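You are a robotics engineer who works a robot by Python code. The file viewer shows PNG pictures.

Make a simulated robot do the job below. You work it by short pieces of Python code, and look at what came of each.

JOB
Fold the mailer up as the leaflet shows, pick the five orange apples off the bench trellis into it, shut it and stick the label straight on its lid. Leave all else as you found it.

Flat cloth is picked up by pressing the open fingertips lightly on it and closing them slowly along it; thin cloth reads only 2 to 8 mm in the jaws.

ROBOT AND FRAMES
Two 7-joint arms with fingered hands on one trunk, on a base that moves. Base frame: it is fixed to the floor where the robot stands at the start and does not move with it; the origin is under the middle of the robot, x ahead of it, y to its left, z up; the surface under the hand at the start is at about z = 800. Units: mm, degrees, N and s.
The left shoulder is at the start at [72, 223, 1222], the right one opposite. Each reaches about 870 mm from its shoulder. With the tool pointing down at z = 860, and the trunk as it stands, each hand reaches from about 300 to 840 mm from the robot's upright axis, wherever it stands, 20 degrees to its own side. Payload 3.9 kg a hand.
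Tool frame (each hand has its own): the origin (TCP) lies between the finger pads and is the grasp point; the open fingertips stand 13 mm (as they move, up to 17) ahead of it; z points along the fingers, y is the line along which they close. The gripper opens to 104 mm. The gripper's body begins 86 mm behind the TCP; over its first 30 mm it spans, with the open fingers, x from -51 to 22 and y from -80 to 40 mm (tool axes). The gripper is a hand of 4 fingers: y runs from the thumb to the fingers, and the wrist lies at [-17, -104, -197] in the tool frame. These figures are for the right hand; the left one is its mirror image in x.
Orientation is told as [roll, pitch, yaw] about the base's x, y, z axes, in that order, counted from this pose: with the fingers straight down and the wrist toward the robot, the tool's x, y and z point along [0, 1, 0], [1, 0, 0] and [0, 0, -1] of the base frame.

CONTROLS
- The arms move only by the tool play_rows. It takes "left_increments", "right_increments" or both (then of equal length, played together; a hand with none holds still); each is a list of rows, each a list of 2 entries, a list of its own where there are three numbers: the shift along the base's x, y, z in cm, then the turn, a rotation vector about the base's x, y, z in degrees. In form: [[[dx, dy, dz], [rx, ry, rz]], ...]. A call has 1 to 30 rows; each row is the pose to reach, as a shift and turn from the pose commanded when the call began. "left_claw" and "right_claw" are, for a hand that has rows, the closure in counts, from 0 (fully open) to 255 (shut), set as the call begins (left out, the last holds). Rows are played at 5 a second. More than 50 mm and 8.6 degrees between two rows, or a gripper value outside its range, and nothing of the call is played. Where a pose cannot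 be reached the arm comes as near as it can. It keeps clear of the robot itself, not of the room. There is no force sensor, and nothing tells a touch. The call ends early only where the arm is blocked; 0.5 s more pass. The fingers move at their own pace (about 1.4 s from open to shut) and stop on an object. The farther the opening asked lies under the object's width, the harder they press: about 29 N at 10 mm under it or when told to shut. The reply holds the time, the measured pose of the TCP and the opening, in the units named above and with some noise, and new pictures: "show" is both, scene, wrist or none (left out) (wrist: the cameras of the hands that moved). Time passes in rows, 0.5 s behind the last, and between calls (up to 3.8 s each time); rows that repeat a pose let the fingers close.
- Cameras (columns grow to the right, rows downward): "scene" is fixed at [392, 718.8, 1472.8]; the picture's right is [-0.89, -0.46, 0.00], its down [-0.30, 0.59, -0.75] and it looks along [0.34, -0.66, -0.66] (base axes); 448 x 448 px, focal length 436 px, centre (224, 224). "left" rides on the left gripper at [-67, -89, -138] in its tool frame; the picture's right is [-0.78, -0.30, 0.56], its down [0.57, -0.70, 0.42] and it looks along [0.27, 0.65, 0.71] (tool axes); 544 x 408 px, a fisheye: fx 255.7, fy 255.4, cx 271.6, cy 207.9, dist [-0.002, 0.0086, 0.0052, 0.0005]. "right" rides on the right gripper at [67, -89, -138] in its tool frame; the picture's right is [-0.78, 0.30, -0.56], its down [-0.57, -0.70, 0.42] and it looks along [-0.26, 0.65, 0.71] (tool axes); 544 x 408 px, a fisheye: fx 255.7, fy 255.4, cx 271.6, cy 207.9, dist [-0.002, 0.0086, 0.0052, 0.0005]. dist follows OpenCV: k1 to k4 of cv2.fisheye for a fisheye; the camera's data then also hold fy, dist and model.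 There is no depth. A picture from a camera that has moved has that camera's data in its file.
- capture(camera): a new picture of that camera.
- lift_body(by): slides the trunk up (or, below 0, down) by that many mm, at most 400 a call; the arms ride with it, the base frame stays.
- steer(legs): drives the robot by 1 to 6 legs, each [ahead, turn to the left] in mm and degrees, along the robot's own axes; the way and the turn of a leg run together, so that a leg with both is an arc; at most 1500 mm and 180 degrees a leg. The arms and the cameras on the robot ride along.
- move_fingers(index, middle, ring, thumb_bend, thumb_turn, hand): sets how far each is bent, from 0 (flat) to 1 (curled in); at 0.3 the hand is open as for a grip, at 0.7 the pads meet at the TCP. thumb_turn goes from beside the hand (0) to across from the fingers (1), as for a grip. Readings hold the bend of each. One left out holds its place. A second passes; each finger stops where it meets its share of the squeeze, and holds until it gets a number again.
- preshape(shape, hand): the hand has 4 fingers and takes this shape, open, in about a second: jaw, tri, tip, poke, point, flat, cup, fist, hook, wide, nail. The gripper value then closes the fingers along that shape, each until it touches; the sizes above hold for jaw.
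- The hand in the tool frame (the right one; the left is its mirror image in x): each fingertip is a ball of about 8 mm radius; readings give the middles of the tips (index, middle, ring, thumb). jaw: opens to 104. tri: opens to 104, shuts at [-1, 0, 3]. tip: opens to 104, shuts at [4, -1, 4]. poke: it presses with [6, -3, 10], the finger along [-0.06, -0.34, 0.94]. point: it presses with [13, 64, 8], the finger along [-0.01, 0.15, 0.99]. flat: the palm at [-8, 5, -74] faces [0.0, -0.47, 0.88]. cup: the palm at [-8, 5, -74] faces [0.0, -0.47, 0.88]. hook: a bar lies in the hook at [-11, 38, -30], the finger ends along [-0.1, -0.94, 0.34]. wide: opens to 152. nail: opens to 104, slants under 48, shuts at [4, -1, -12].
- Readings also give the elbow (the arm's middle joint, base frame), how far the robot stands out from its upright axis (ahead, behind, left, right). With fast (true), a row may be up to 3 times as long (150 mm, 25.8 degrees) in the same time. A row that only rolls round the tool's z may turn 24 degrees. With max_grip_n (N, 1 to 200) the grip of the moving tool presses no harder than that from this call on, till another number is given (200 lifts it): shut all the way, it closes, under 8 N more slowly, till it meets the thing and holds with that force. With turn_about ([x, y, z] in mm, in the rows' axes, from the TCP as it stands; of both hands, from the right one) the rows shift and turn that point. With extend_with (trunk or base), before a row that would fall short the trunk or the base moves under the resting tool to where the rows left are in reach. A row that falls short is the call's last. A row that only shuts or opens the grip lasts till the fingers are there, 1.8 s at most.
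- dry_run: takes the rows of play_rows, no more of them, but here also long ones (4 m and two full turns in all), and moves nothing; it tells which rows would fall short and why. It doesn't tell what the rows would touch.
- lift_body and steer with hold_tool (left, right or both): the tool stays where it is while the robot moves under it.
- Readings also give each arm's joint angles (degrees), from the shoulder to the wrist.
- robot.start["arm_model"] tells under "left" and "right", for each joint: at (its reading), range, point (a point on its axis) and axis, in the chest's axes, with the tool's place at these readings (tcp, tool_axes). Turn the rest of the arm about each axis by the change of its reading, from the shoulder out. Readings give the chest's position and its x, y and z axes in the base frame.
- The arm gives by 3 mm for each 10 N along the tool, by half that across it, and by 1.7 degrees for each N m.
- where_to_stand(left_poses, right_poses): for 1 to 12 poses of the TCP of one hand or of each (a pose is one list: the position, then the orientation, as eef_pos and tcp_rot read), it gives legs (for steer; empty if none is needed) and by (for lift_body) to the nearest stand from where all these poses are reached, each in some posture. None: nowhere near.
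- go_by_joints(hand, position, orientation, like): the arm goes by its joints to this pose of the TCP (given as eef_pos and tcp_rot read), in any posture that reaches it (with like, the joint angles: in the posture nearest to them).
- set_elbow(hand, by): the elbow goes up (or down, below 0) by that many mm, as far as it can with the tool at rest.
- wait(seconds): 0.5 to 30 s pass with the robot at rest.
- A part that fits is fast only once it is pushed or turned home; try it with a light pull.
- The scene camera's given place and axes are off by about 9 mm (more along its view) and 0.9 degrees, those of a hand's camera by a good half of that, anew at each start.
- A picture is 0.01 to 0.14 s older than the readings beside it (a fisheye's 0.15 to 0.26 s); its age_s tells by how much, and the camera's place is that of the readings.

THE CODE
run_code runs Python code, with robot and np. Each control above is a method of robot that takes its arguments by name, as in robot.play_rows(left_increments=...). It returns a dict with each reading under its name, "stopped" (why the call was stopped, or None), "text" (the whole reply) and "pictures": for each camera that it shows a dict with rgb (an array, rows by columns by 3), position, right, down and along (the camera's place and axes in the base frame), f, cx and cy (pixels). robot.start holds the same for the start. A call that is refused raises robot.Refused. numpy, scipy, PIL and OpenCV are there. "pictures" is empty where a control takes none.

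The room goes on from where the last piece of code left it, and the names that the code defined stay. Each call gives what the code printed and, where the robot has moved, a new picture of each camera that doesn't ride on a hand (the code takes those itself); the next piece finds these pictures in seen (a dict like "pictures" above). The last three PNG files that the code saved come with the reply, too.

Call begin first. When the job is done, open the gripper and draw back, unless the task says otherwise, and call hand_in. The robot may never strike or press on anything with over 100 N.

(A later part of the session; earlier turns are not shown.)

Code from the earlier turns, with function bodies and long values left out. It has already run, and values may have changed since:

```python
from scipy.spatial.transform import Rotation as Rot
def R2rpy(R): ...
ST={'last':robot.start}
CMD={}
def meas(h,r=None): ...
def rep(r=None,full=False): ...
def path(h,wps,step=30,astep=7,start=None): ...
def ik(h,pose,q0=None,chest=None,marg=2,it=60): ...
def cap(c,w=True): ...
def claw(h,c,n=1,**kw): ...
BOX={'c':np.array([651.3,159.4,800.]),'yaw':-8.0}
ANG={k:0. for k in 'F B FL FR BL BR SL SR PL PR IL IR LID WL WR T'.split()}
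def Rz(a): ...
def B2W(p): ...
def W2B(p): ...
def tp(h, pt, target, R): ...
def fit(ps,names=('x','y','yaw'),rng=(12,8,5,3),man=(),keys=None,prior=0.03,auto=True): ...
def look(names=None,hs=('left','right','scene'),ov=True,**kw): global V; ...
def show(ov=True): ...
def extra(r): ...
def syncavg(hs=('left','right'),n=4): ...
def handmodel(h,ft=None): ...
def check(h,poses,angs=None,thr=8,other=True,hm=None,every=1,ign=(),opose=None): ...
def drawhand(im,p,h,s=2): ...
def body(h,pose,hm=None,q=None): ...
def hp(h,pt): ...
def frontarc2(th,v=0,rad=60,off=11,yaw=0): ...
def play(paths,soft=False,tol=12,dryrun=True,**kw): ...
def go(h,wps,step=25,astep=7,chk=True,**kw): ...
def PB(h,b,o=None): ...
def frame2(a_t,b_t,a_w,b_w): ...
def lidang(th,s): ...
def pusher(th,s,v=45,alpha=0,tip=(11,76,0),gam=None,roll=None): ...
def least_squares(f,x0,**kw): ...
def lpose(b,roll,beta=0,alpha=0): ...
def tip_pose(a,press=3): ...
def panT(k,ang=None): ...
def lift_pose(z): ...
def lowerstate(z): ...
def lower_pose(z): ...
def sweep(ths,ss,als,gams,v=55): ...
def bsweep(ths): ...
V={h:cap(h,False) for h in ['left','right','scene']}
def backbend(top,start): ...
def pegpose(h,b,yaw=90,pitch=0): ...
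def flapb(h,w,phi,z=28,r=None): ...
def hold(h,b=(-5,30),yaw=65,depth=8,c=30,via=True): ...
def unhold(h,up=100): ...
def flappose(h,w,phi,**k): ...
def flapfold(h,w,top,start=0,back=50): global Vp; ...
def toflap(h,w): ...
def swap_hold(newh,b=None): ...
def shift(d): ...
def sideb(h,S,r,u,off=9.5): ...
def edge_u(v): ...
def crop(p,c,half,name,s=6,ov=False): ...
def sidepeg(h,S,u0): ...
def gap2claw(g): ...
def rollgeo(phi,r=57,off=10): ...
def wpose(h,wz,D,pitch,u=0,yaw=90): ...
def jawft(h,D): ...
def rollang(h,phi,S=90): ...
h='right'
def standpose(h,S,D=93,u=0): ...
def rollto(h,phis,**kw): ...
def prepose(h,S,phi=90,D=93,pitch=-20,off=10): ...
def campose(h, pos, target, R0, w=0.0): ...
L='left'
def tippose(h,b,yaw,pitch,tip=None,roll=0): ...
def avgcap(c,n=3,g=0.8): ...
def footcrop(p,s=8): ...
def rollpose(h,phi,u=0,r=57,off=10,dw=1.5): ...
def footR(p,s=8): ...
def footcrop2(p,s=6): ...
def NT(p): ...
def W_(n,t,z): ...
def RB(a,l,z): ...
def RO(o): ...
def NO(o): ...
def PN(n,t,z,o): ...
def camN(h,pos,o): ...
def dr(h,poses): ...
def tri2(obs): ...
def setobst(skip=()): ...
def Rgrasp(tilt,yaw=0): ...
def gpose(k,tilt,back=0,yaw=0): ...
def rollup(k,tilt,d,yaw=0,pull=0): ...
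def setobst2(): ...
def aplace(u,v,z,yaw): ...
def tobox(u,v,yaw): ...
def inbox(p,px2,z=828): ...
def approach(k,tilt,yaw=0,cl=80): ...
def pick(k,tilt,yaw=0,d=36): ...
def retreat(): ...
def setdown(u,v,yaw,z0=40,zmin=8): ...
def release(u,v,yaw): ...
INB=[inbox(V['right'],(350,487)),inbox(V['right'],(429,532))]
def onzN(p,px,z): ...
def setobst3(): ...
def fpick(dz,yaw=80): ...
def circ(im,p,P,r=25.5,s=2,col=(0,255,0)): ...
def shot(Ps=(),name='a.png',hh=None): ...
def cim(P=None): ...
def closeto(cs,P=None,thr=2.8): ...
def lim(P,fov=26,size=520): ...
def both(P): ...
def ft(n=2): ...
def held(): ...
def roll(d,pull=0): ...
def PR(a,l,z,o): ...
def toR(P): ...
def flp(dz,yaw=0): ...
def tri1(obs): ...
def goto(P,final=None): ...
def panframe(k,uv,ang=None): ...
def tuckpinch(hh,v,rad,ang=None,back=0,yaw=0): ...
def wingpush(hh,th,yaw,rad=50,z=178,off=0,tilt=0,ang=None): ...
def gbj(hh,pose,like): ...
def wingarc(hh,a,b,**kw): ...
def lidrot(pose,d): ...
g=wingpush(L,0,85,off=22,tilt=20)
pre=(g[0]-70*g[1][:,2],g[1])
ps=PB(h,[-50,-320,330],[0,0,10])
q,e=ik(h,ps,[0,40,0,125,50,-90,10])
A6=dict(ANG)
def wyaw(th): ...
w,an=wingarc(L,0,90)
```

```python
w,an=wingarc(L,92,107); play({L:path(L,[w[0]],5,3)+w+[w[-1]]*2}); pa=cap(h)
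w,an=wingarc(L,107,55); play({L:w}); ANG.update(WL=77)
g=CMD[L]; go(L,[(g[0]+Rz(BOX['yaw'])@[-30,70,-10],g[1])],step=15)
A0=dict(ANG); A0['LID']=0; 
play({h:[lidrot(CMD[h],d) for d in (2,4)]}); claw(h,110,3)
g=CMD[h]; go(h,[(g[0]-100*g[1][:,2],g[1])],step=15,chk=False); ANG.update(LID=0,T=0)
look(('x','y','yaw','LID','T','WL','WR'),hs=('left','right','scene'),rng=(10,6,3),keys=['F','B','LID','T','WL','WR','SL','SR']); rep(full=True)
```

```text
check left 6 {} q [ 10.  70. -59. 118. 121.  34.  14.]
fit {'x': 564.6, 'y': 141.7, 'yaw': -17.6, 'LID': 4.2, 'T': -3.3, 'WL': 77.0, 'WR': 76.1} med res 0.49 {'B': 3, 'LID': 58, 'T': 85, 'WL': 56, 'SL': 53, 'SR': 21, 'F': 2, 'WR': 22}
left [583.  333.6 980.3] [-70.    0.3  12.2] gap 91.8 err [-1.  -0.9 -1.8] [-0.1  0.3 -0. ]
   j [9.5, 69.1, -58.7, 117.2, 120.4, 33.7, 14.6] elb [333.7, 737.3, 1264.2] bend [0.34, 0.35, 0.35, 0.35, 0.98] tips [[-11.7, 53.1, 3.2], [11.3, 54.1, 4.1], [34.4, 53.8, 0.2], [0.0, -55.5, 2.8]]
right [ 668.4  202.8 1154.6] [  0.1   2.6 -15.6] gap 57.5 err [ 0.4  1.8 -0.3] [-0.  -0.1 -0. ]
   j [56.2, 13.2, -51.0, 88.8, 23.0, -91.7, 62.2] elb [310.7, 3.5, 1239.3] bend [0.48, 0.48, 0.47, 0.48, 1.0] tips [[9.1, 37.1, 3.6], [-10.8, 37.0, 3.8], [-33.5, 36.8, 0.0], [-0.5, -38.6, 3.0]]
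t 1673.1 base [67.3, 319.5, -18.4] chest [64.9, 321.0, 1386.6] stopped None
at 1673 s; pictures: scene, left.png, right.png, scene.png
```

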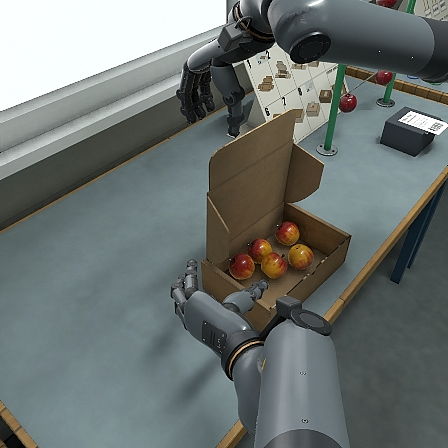

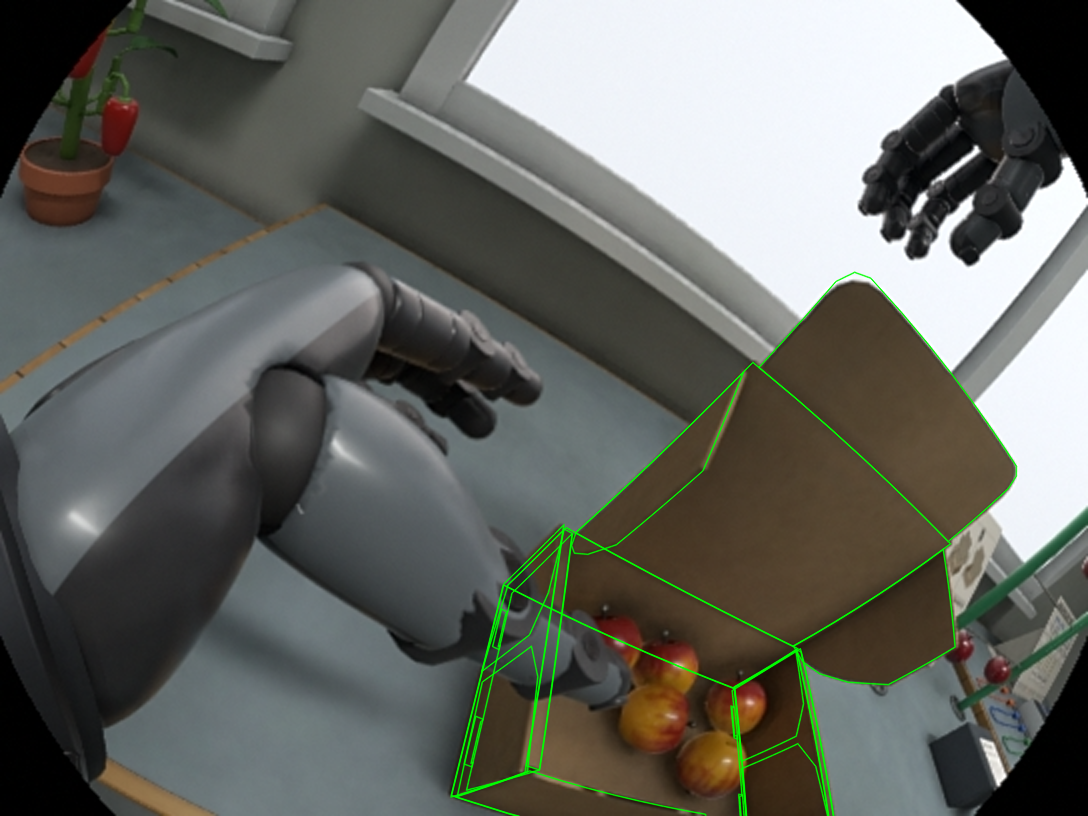

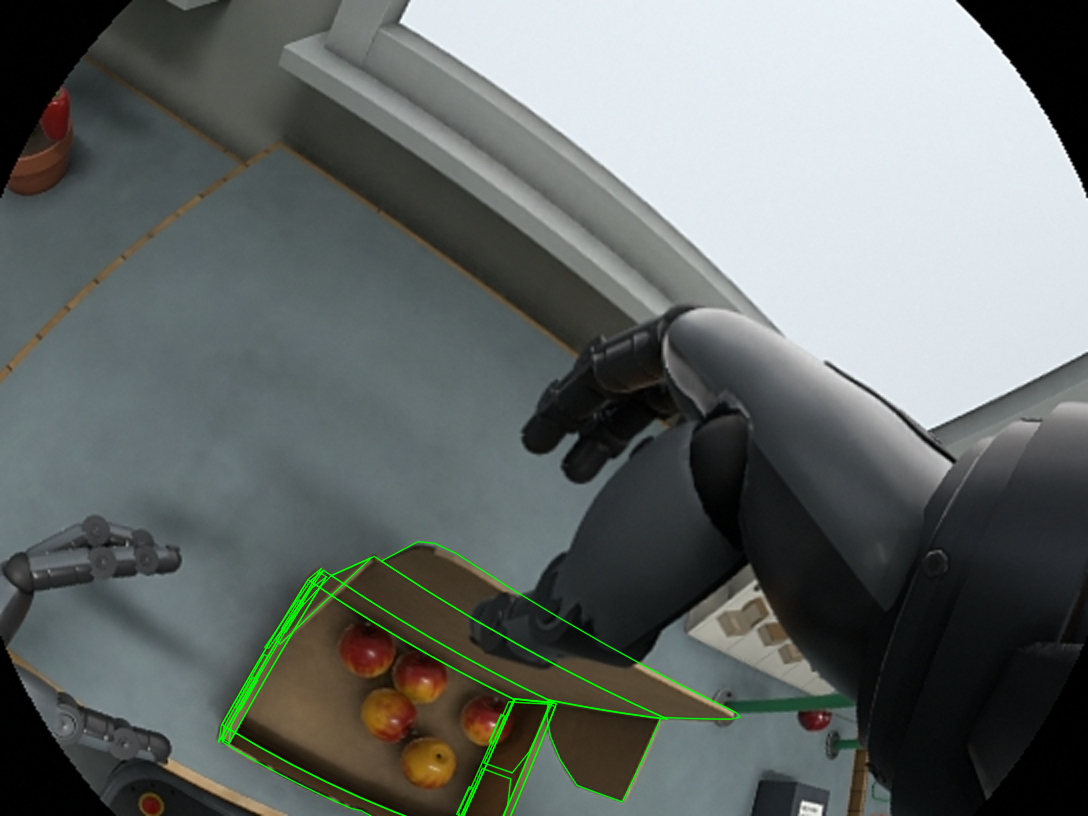

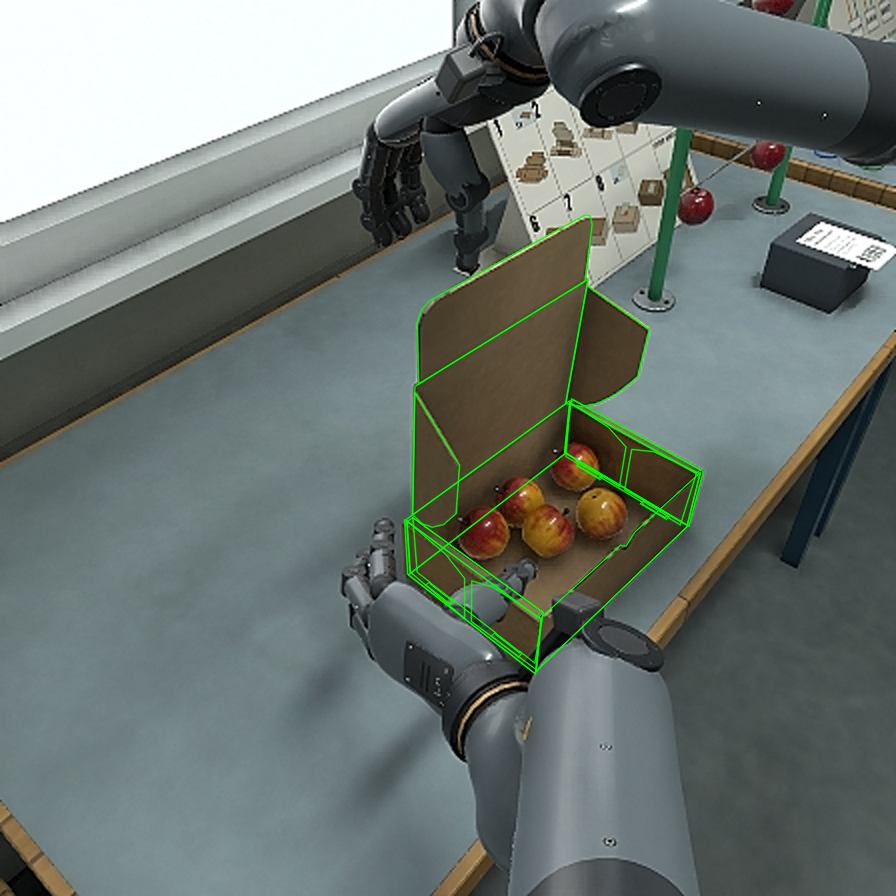

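```python
INB[:]=[inbox(V['scene'],px) for px in [(484,533),(520,501),(548,530),(602,513),(576,466)]]; print(np.round(INB)); setobst2()
g=CMD[L]; go(L,[(g[0]+Rz(BOX['yaw'])@[10,90,20],g[1])],step=20)
RAD=44
def tuckpath(T,lead,v=-12,extra_=0):
    a=dict(ANG); a['T']=T; a['LID']=-1.1*np.degrees(np.arctan2(RAD*np.sin(np.radians(T)),158.5+RAD*np.cos(np.radians(T))))
    g=tuckpinch(h,v,RAD,a); P=g[0]+3.5*g[1][:,2]; Rr=Rot.from_rotvec(Rz(BOX['yaw'])@np.array([0,-lead,0.]),degrees=True).as_matrix()
    return tp(h,(0,0,3.5),P-[0,0,extra_],Rr@g[1]),a
go(h,[tuckpinch(h,-12,RAD,back=65)],step=20); go(h,[tuckpinch(h,-12,RAD)],step=10,chk=False)
claw(h,255,2,max_grip_n=29); print(ST['last']['right_fingertips'])
Ts=np.arange(10,101,5.); W=[tuckpath(T,np.interp(T,[10,40,80],[25,15,0])) for T in Ts]
w=path(h,[x[0] for x in W],20,7); print(len(w),dr(h,w[:30])); check(h,[x[0] for x in W],[x[1] for x in W],thr=4,ign=('indextip','middletip','ringtip','thumbtip','index3','middle3','ring3','thumb2'))
```

```text
[[ 49.  50.  28.]
 [ 52.  -9.  28.]
 [  5.   2.  28.]
 [-19. -54.  28.]
 [ 43. -92.  28.]]
check left 5 {} q [  5.  79. -54. 115. 106.  30.  35.]
check right 6 {} q [ 45.  27. -47. 105.  21. -91.  60.]
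[[7.3, 3.5, 4.1], [-10.9, 3.5, 2.0], [-29.5, 2.8, 0.6], [-1.1, -10.7, 1.5]]
23 ok
check right 19 {'T/index2': (-2.3, 0), 'T/middle2': (1.7, 0), 'T/ring2': (-2.2, 0)} q [ 32.  19. -74.  54. -91. -81. 143.]
at 1681 s; pictures: scene
```

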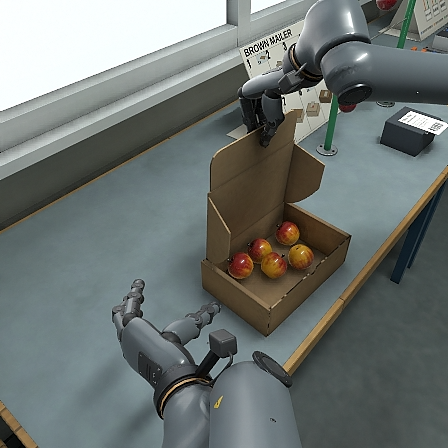

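```python
w=path(h,[x[0] for x in W[:8]],6,5); play({h:w+[w[-1]]}); ANG.update(T=45,LID=W[7][1]['LID'])
look(('x','y','yaw','LID','T'),hs=('left','scene'),rng=(10,6,3),keys=['F','B','LID','T','WL','WR','SL','SR']); rep(full=True)
```

```text
fit {'x': 594.6, 'y': 160.3, 'yaw': -27.2, 'LID': 4.5, 'T': 35.0} med res 0.69 {'LID': 16, 'T': 1, 'WL': 13, 'SL': 2, 'SR': 1}
left [ 619.6  416.9 1001.9] [-70.1   0.2  12.2] gap 91.8 err [-1.2 -0.4 -0.2] [-0.1  0.2 -0. ]
   j [5.8, 79.4, -55.1, 115.4, 106.3, 30.3, 35.6] elb [321.0, 765.6, 1311.5] bend [0.34, 0.35, 0.35, 0.35, 0.98] tips [[-11.7, 53.1, 3.2], [11.3, 54.1, 4.1], [34.4, 53.8, 0.2], [0.0, -55.5, 2.8]]
right [ 639.4  106.3 1078.7] [ -0.3 -47.  -17.4] gap 0.2 err [-2.7  1.8  4.8] [-0.1  0.3  0. ]
   j [28.0, 30.7, -64.1, 93.8, -50.1, -61.1, 98.9] elb [173.5, -69.9, 1158.5] bend [0.69, 0.72, 0.72, 0.68, 1.0] tips [[6.9, 4.1, 5.0], [-11.9, 2.6, 2.6], [-28.1, 0.9, 0.6], [-0.5, -8.5, 1.9]]
t 1684.4 base [67.3, 319.6, -18.4] chest [63.5, 320.8, 1384.6] stopped None
at 1684 s; pictures: scene, left.png, scene.png
```

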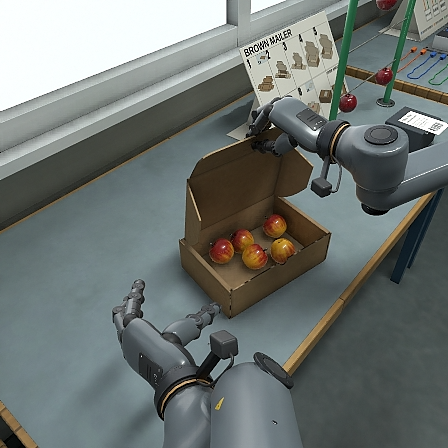

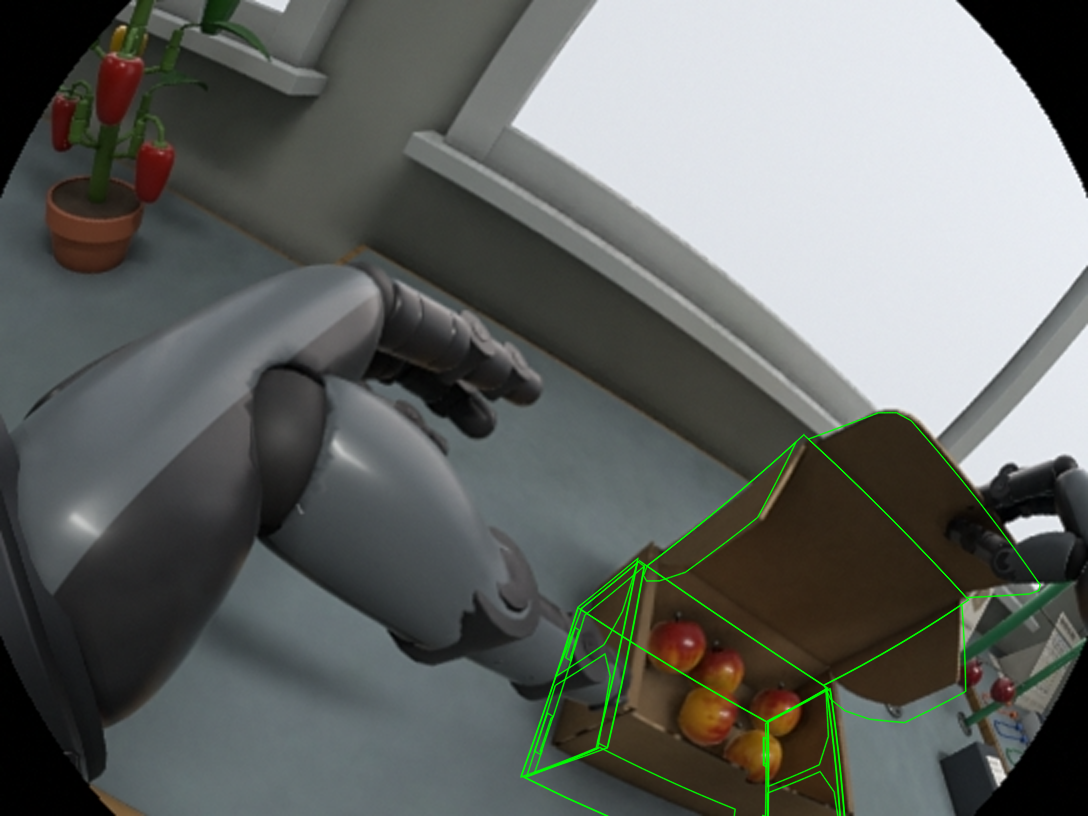

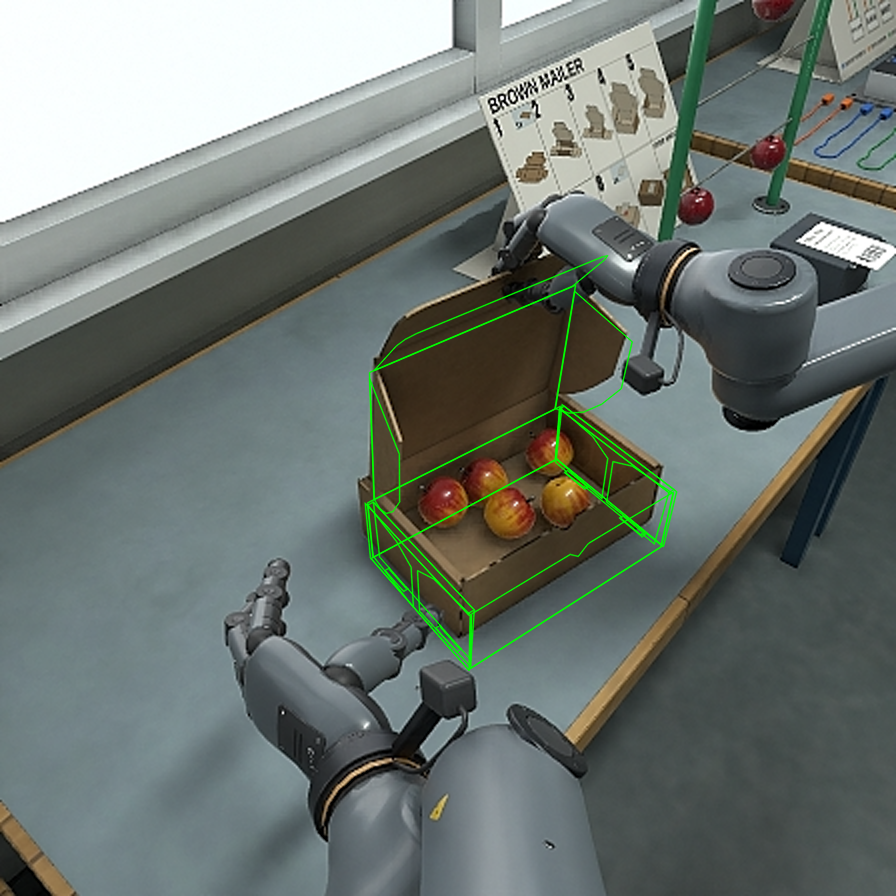

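```python
S=V['scene']; Lp=V['left']
man=[(S,'SL',(-82.5,204),(463,581)),(S,'SL',(-82.5,125),(461,634)),(S,'SR',(-82.5,-204),(662,466)),(S,'SR',(-82.5,-125),(655,520)),(S,'SL',(82.5,204),(360,478)),(S,'SL',(82.5,125),(363,533)),
     (S,'LID',(318,115),(374,365)),(S,'WL',(287,184),(402,442)),(Lp,'SL',(82.5,204),(653,543)),(Lp,'LID',(318,115),(806,437)),(Lp,'WL',(287,184),(763,520)),(Lp,'T',(388,105),(897,412)),(S,'T',(388,105),(405,317))]
fit([S,Lp],('x','y','yaw','LID','T','tilt','WL'),man=man,auto=False); show()
```

```text
fit {'x': 604.6, 'y': 150.3, 'yaw': -29.2, 'LID': 7.4, 'T': 28.0, 'tilt': 0.1, 'WL': 82.0} med res 3.56 {}
at 1684 s; pictures: left.png, scene.png
```

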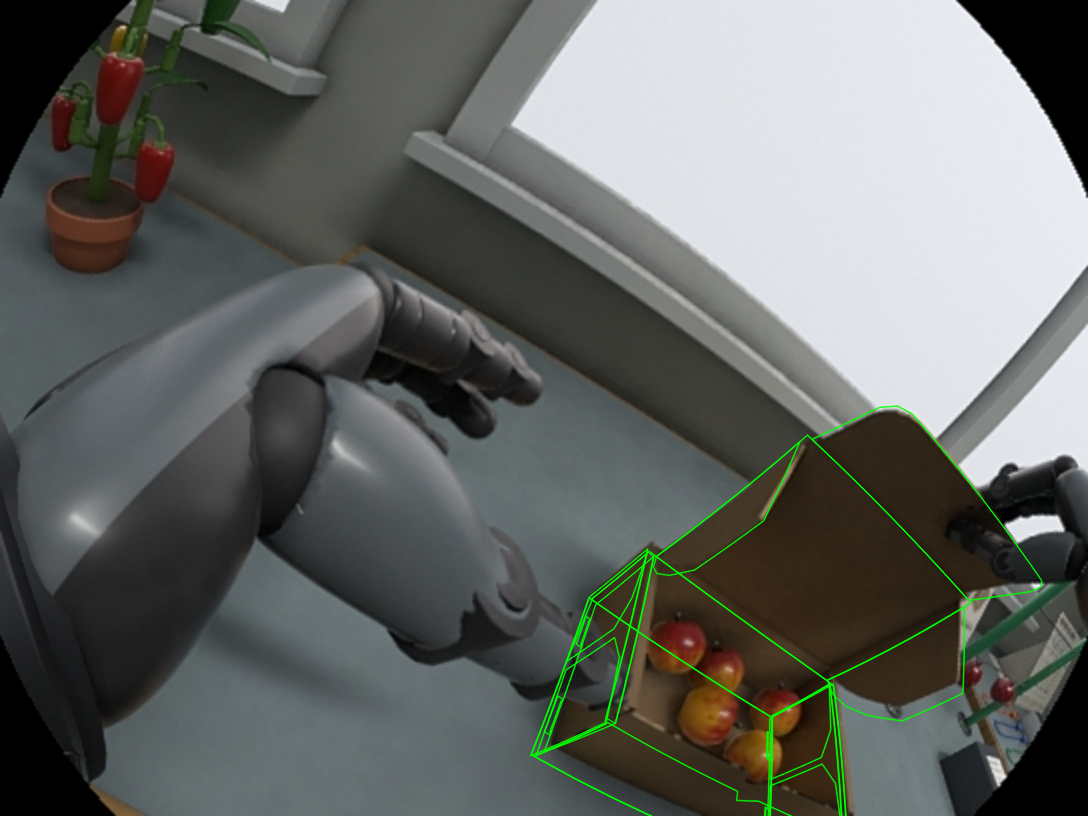

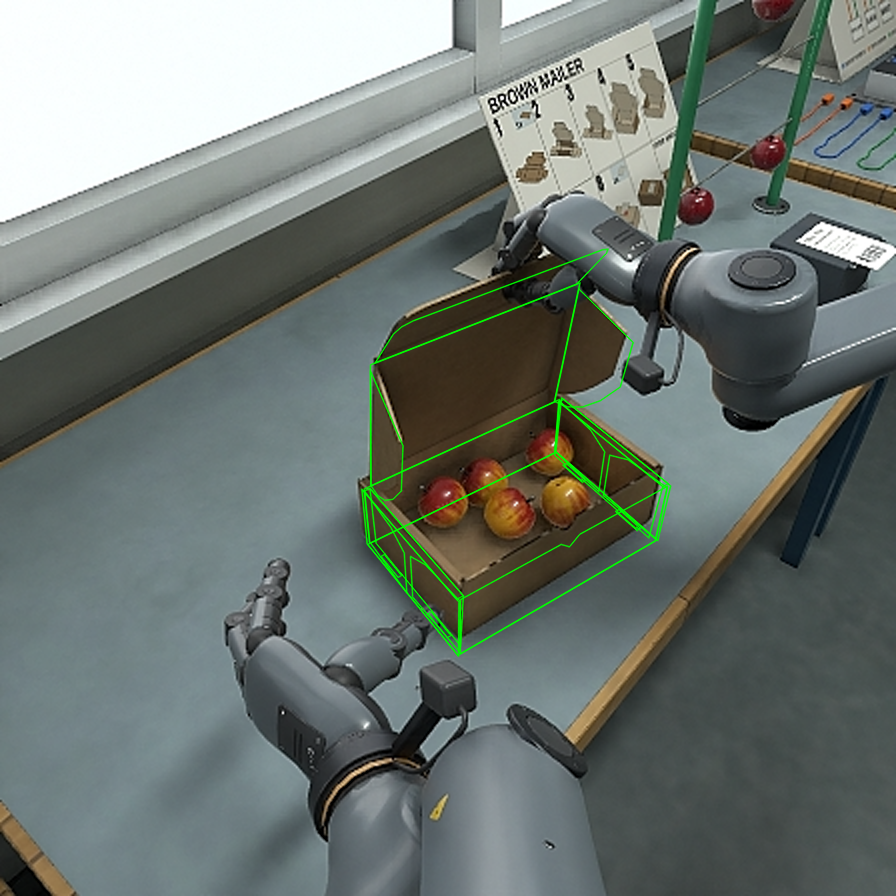

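```python
ANG['z']=10; ANG['tilt']=-4
fit([S,Lp],('x','y','yaw','LID','T','tilt','z','WL'),man=man,auto=False,prior=0.003); show()
```

```text
fit {'x': 610.7, 'y': 140.3, 'yaw': -27.8, 'LID': 13.7, 'T': 25.1, 'tilt': -3.6, 'z': 10.7, 'WL': 80.3} med res 1.68 {}
at 1684 s; pictures: left.png, scene.png
```

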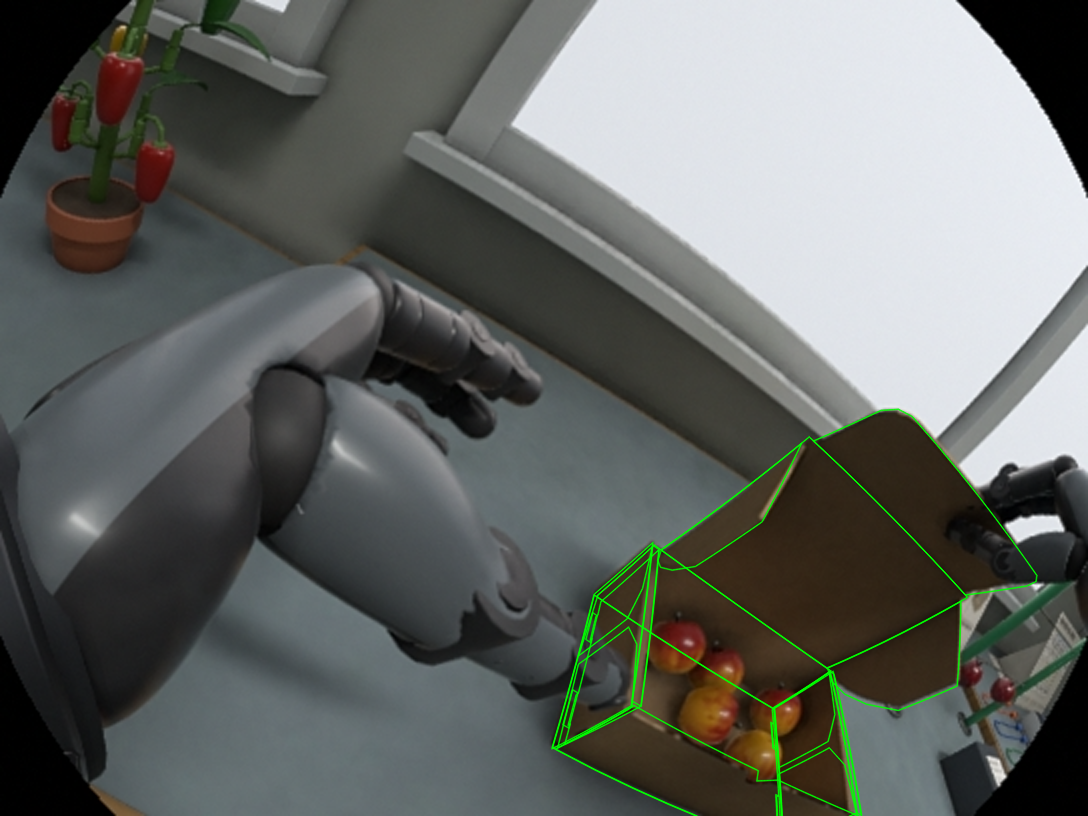

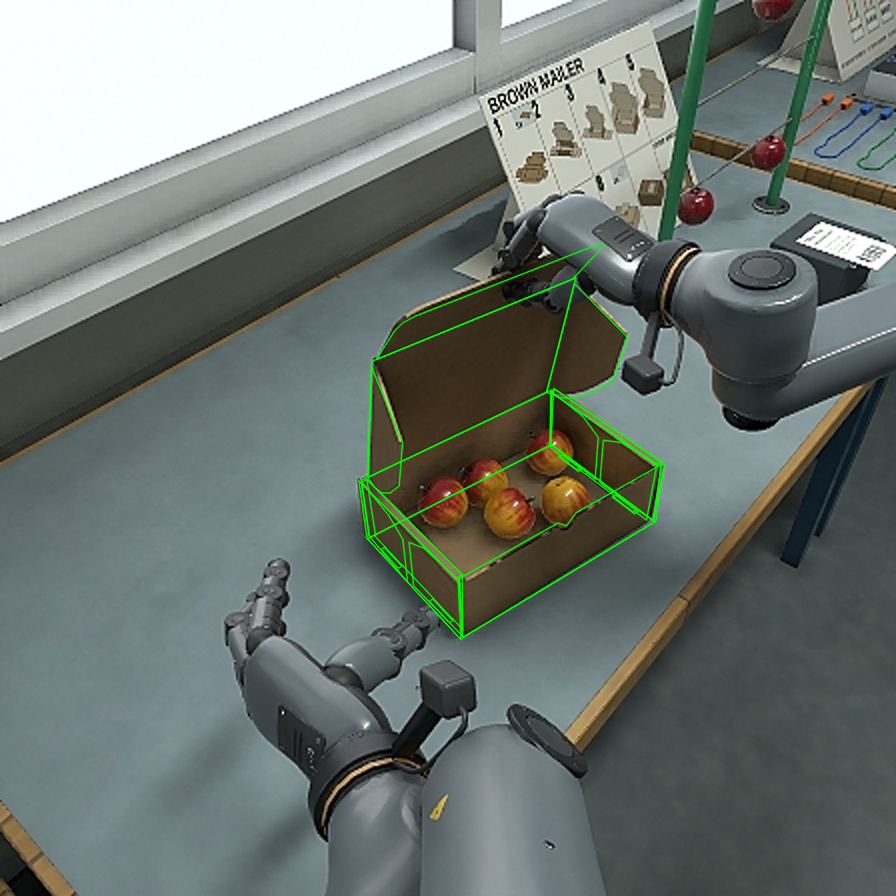

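```python
def panpose(k,ang=None):
    R,t=panT(k,ang); return B2W(t),Rz(BOX['yaw'])@R
def carry(pose,k,a0,a1):
    p0,R0_=panpose(k,a0); p1,R1_=panpose(k,a1); D=R1_@R0_.T; return (p1+D@(pose[0]-p0),D@pose[1])
m=meas(h); p0,R0_=panpose('T'); print('tcp in tuck frame',R0_.T@(m[0]-p0))
A1=dict(ANG,tilt=0,z=0,LID=12,T=6)
tgt=carry(m,'T',ANG,A1); print(W2B(tgt[0]),R2rpy(tgt[1]),W2B(CMD[h][0]))
go(h,[tgt],step=4,astep=3,chk=False); rep()
claw(h,120,3); g=CMD[h]; go(h,[(g[0]-55*g[1][:,2]+[0,0,10],g[1])],step=12,chk=False)
ANG.update(tilt=0,z=0,LID=5,T=0,WL=77)
look(('x','y','yaw','LID','T'),hs=('left','right','scene'),rng=(12,8,5,3),keys=['F','B','LID','T','WL','WR','SL','SR']); rep(full=True)
```

```text
tcp in tuck frame [364.4 -16.7  -6.3]
[ 44.9 -16.7 281.5] [  3.2 -30.  -19.6] [ 44.6 -17.  273.9]
left [ 620.7  416.2 1000.4] [-70.    0.3  12.2] gap 91.8 err [-0.1 -1.1 -1.7] [-0.1  0.3 -0. ]
right [ 643.8  103.4 1080.8] [  2.6 -30.1 -19.6] gap 0.2 err [ 1.2 -1.2 -0.7] [-0.5  0.1 -0.3]
t 1686.1 base [67.4, 319.5, -18.4] chest [65.7, 319.5, 1385.1] stopped None
fit {'x': 614.4, 'y': 134.2, 'yaw': -27.4, 'LID': 6.2, 'T': 9.1} med res 0.53 {'B': 2, 'LID': 40, 'T': 42, 'WL': 59, 'SL': 32, 'WR': 22, 'F': 9, 'SR': 12}
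left [ 620.4  416.4 1000.6] [-70.    0.3  12.2] gap 91.8 err [-0.4 -0.9 -1.5] [-0.1  0.3 -0. ]
   j [5.8, 79.2, -55.1, 115.3, 106.2, 30.3, 35.7] elb [321.0, 765.6, 1311.5] bend [0.34, 0.35, 0.35, 0.35, 0.98] tips [[-11.7, 53.1, 3.2], [11.3, 54.1, 4.1], [34.4, 53.8, 0.2], [0.0, -55.5, 2.8]]
right [ 616.9  111.5 1139. ] [  3.  -30.2 -19.7] gap 53.8 err [ 1.2  0.6 -0.1] [-0.3 -0.1 -0.2]
   j [30.7, 32.6, -57.0, 112.9, -19.9, -73.4, 76.8] elb [182.3, -80.5, 1177.7] bend [0.49, 0.49, 0.49, 0.5, 1.0] tips [[10.8, 35.0, 3.5], [-10.6, 34.5, 4.6], [-33.1, 34.8, 0.1], [0.2, -37.8, 2.6]]
t 1690.3 base [67.3, 319.6, -18.4] chest [65.4, 320.8, 1386.0] stopped None
at 1690 s; pictures: scene, left.png, right.png, scene.png
```

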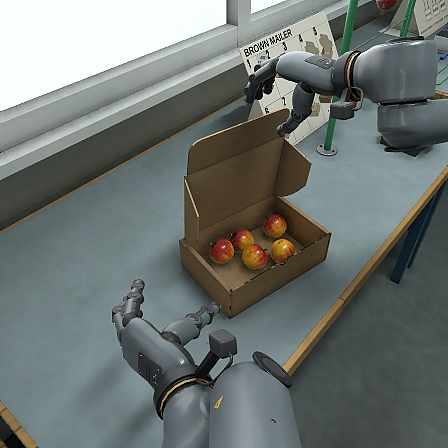

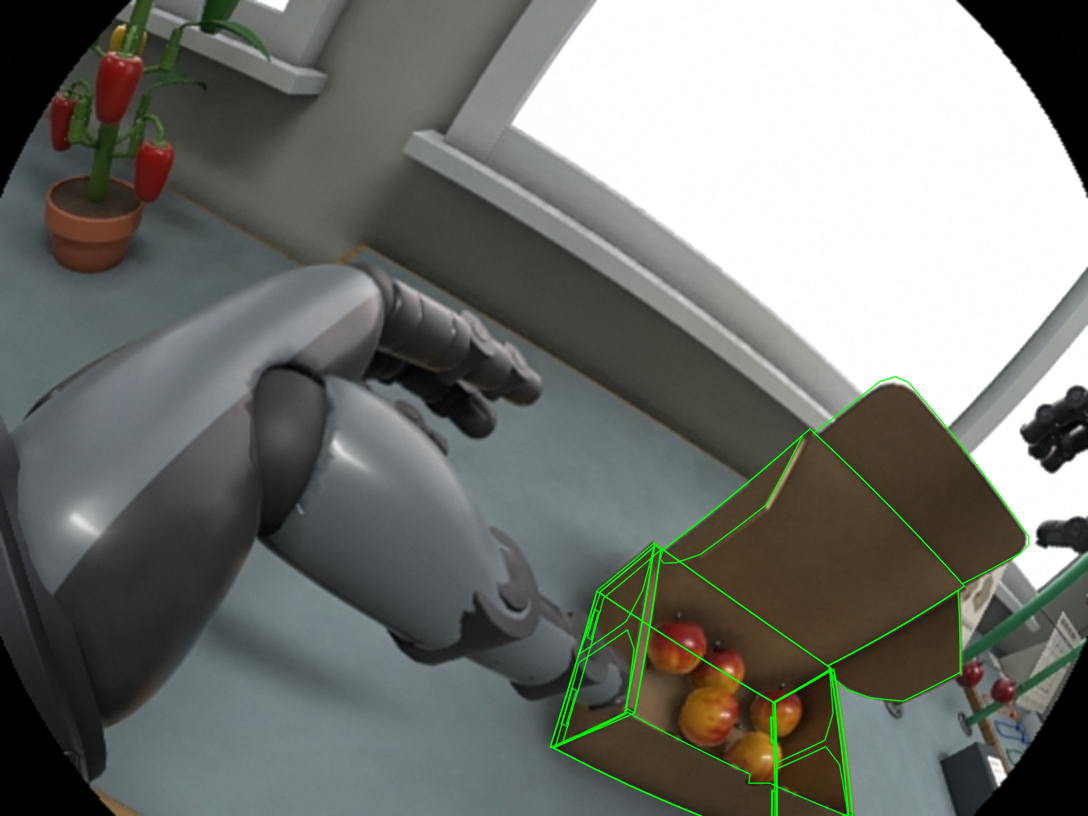

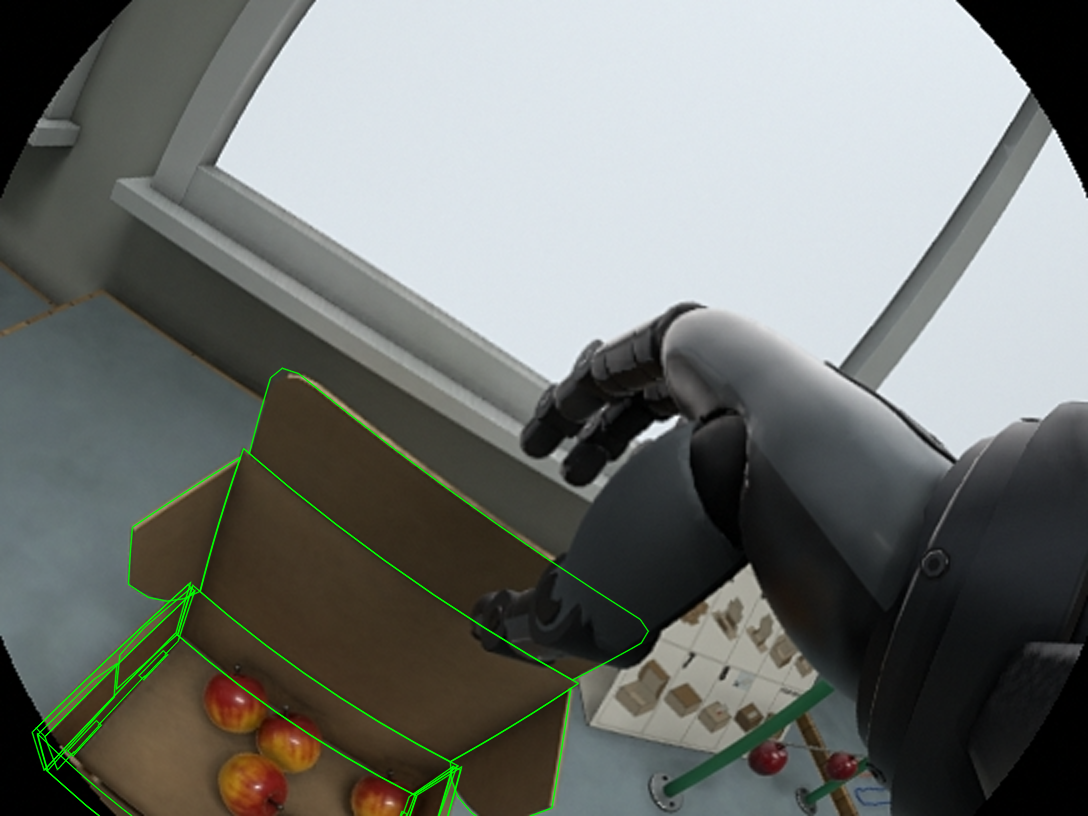

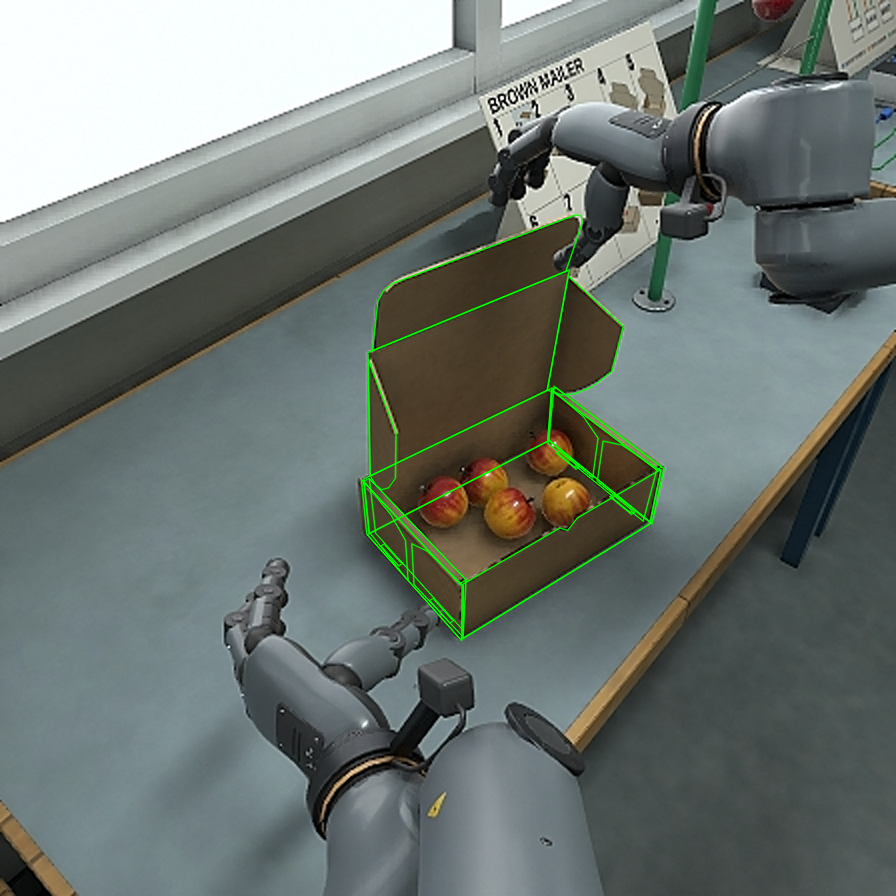

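```python
INB[:]=[inbox(V['scene'],px) for px in [(443,502),(484,481),(509,512),(566,501),(549,452)]]; print(np.round(INB)); setobst2()
claw(L,255,1,max_grip_n=20)
HB=(-44,68); o=[0,0,-70]
w=path(L,[PB(L,[-70,260,230],[-35,0,-20]),PB(L,[-70,150,190],[0,0,-65]),PB(L,[HB[0]-6,HB[1],130],o),PB(L,[HB[0],HB[1],70],o),PB(L,[HB[0],HB[1],22],o)],25,7); print(len(w),dr(L,w[:30])); check(L,w); rep(full=True)
```

```text
[[ 51.  49.  28.]
 [ 51.  -5.  28.]
 [ -0.   3.  28.]
 [-23. -55.  28.]
 [ 45. -90.  28.]]
29 ok
check left 29 {'base/indextip': (7.1, 28), 'base/middletip': (6.7, 28), 'base/thumbtip': (7.8, 28), 'PL/thumb0': (4.1, 28), 'IL/thumb0': (3.7, 28), 'inbox/middle1': (16.0, 28)} q [  56.   31. -108.   50.  -16.   28.   75.]
left [ 620.4  416.4 1000.6] [-70.    0.3  12.2] gap 0.0 err [-0.4 -0.9 -1.5] [-0.1  0.3 -0. ]
   j [5.8, 79.2, -55.1, 115.3, 106.2, 30.3, 35.7] elb [321.0, 765.6, 1311.5] bend [0.7, 0.71, 0.71, 0.7, 1.0] tips [[-6.8, 3.4, 3.9], [11.6, 4.9, 4.3], [29.5, 4.5, -0.6], [0.3, -7.0, 3.2]]
right [ 617.   111.5 1138.9] [  3.  -30.2 -19.7] gap 53.8 err [ 1.3  0.6 -0.2] [-0.3 -0.1 -0.2]
   j [30.7, 32.6, -57.0, 112.9, -19.9, -73.4, 76.8] elb [182.3, -80.5, 1177.7] bend [0.49, 0.49, 0.49, 0.5, 1.0] tips [[10.8, 35.0, 3.5], [-10.6, 34.5, 4.6], [-33.1, 34.8, 0.1], [0.2, -37.8, 2.6]]
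t 1694.0 base [67.3, 319.6, -18.4] chest [65.4, 320.7, 1386.0] stopped None
at 1694 s; pictures: scene
```

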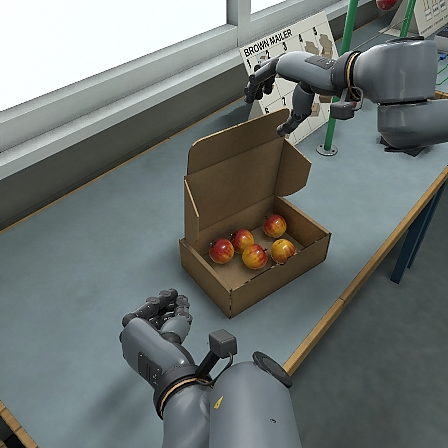

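```python
r=robot.lift_body(by=-70,hold_tool='both'); ST['last']=r; print(extra(r),r['stopped']); syncavg(n=2)
HB=(-44,58)
w=path(L,[PB(L,[-70,260,230],[-35,0,-20]),PB(L,[-70,150,190],[0,0,-65]),PB(L,[HB[0]-6,HB[1],130],o),PB(L,[HB[0],HB[1],70],o),PB(L,[HB[0],HB[1],22],o)],25,7); check(L,w+[PB(L,[HB[0],HB[1],15],o)]); play({L:w})
play({L:path(L,[PB(L,[HB[0],HB[1],8],o)],step=3.5)}); robot.wait(seconds=0.5); rep(full=True)
RAD=44
def tuckpath(T,lead,v=-25,lid=None):
    a=dict(ANG); a['T']=T; a['LID']=-0.9*np.degrees(np.arctan2(RAD*np.sin(np.radians(T)),158.5+RAD*np.cos(np.radians(T)))) if lid is None else lid
    g=tuckpinch(h,v,RAD,a); P=g[0]+3.5*g[1][:,2]; Rr=Rot.from_rotvec(Rz(BOX['yaw'])@np.array([0,-lead,0.]),degrees=True).as_matrix()
    return tp(h,(0,0,3.5),P,Rr@g[1]),a
Ts=np.arange(15,101,5.); W=[tuckpath(T,np.interp(T,[15,40,80],[10,10,0])) for T in Ts]
w=path(h,[tuckpinch(h,-25,RAD,back=55),tuckpinch(h,-25,RAD)]+[x[0] for x in W],20,7); print(len(w),dr(h,w[:30]))
check(h,[x[0] for x in W],[x[1] for x in W],thr=4,hm=handmodel(h,[[7,4,4],[-11,4,4],[-30,4,0],[0,-9,3]]),ign=('indextip','middletip','ringtip','thumbtip','index3','middle3','ring3','thumb2'))
look(None,hs=('right','scene'))
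```

```text
[] None
check left 30 {'inbox/middle2': (22.2, 27), 'base/indextip': (0.1, 29), 'inbox/middle1': (5.7, 29), 'base/index3': (5.2, 29), 'base/middle3': (5.4, 29), 'base/middletip': (1.3, 29), 'base/ringtip': (4.6, 29), 'base/thumb2': (6.8, 29), 'base/thumbtip': (2.2, 29), 'table/indextip': (3.1, 29), 'table/middletip': (4.3, 29), 'table/ringtip': (7.6, 29), 'table/thumbtip': (5.2, 29)} q [  60.   40. -102.   63.  -34.   28.   92.]
left [600.9 203.1 814.2] [ -0.4  -0.3 -97.4] gap 0.0 err [-1.1 -2.8  6.2] [-0.2  0.4 -0. ]
   j [58.9, 38.8, -100.1, 61.3, -34.8, 29.1, 91.8] elb [478.2, 542.0, 1208.7] bend [0.71, 0.71, 0.71, 0.7, 1.0] tips [[-7.4, 2.8, 4.0], [10.6, 2.9, 2.7], [29.4, 4.1, -0.1], [2.0, -2.9, 1.7]]
right [ 615.3  111.6 1140. ] [  2.8 -30.2 -19.7] gap 53.8 err [-1.9  0.1  0.8] [-0.2  0.1 -0.1]
   j [35.9, 32.4, -52.6, 118.7, -12.4, -81.0, 70.9] elb [207.5, -83.7, 1125.5] bend [0.49, 0.49, 0.49, 0.5, 1.0] tips [[10.8, 35.0, 3.5], [-10.6, 34.5, 4.6], [-33.1, 34.8, 0.1], [0.2, -37.8, 2.6]]
t 1705.2 base [67.3, 319.5, -18.4] chest [63.2, 321.7, 1317.8] stopped None
25 ok
check right 18 {'T/index2': (3.8, 0), 'other:flange/cam': (39.0, 15), 'other:palm/cam': (11.3, 17), 'F/fore': (-10.0, 17), 'F/wrist': (-10.0, 17), 'PR/fore': (1.3, 17), 'PR/wrist': (1.3, 17), 'IR/fore': (1.3, 17), 'IR/wrist': (1.3, 17)} q [ 39.  20. -76.  57. -80. -86. 133.]
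at 1706 s; pictures: scene, right.png, scene.png
```

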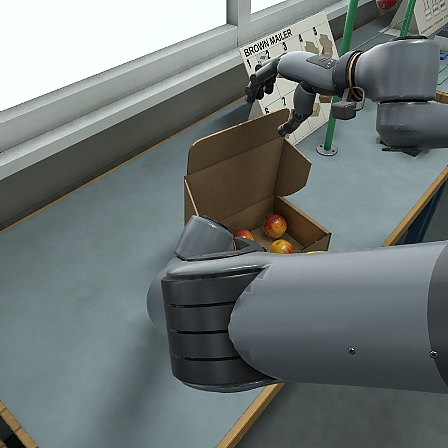

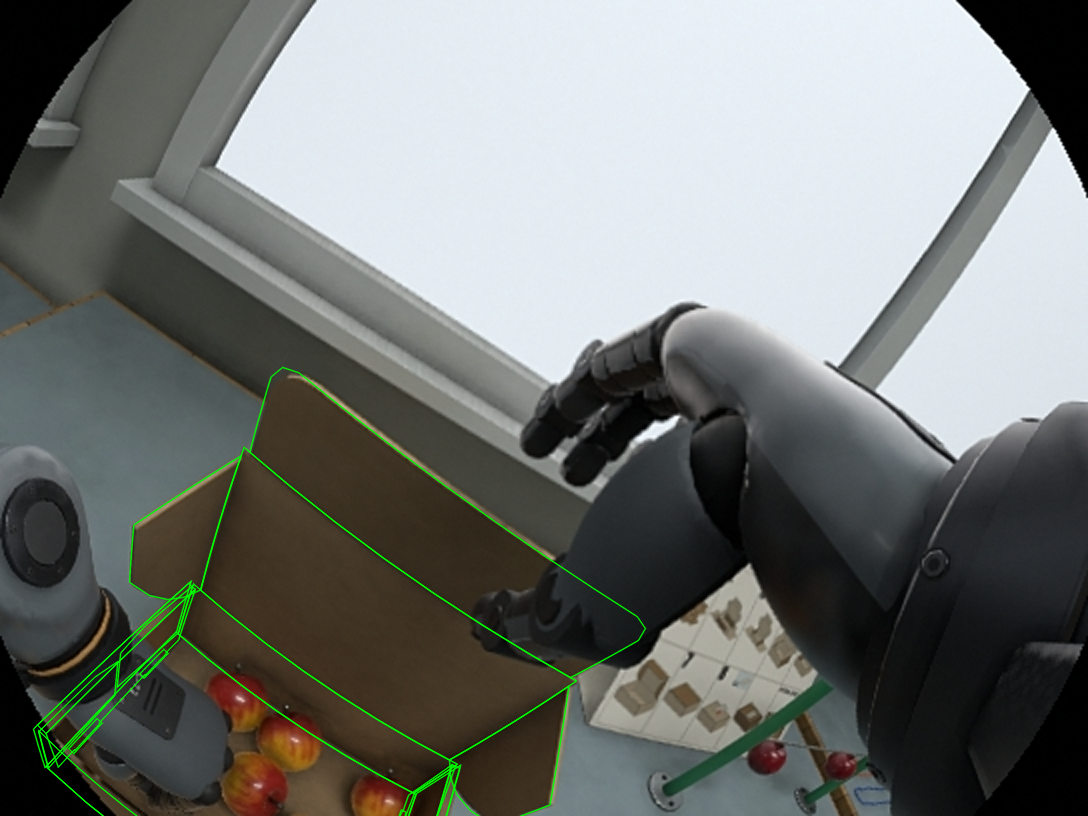

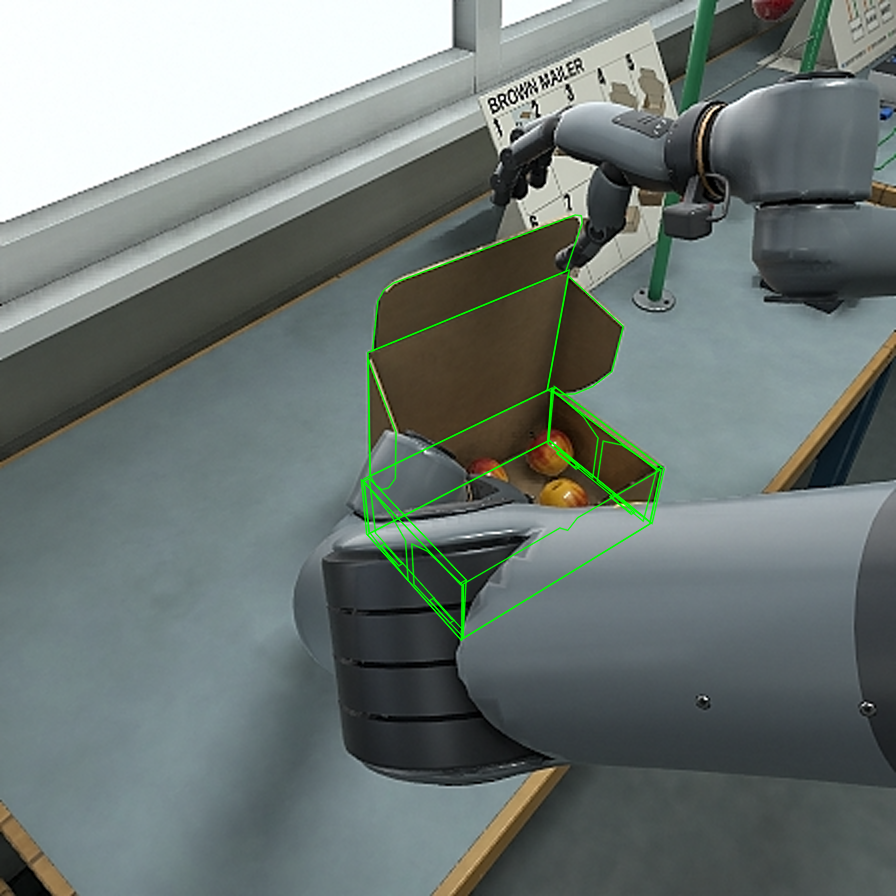

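```python
def tk(T): return tuckpath(T,np.interp(T,[15,40,100],[8,5,-12]),lid=np.interp(T,[9,50,100],[3,-12,-25]))
Ts=np.arange(15,101,5.); W=[tk(T) for T in Ts]
check(h,[x[0] for x in W],[x[1] for x in W],thr=25,hm=handmodel(h,[[7,4,4],[-11,4,4],[-30,4,0],[0,-9,3]]),ign=tuple(f+s for f in ('index','middle','ring','thumb') for s in ('tip','3','2','1','0')))
go(h,[tuckpinch(h,-25,RAD,back=55),tuckpinch(h,-25,RAD)],step=12,chk=False); claw(h,255,2,max_grip_n=29); print(ST['last']['right_fingertips'])
w=path(h,[x[0] for x in W[:8]],6,4); play({h:w+[w[-1]]}); ANG.update(T=50,LID=W[7][1]['LID'])
look(None,hs=('left','right','scene')); rep(full=True)
```

```text
check right 18 {} q [ 38.  26. -69.  74. -60. -70. 116.]
[[8.0, 2.2, 4.8], [-10.4, 3.2, 4.1], [-30.1, 3.3, -0.3], [0.1, -9.8, 2.2]]
left [600.8 203.2 814.3] [ -0.3  -0.4 -97.2] gap 0.0 err [-1.2 -2.7  6.3] [-0.4  0.3  0.2]
   j [59.0, 38.9, -100.1, 61.4, -34.8, 29.0, 91.9] elb [482.0, 541.0, 1206.2] bend [0.71, 0.71, 0.71, 0.7, 1.0] tips [[-7.4, 2.8, 4.0], [10.6, 2.9, 2.7], [29.4, 4.1, -0.1], [2.0, -2.9, 1.7]]
right [ 679.3   72.8 1081.5] [  0.1 -40.  -26.9] gap 0.0 err [-2.   1.4  9.7] [-0.2 -0.5  0.5]
   j [38.1, 28.3, -58.2, 95.9, -28.9, -72.4, 85.1] elb [226.6, -64.9, 1122.1] bend [0.7, 0.71, 0.71, 0.68, 1.0] tips [[7.3, 3.5, 3.6], [-10.8, 4.0, 3.7], [-30.9, 5.0, 1.5], [0.3, -8.6, 2.3]]
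t 1714.7 base [67.3, 319.5, -18.4] chest [60.2, 321.1, 1315.5] stopped None
at 1715 s; pictures: scene, left.png, right.png, scene.png
```

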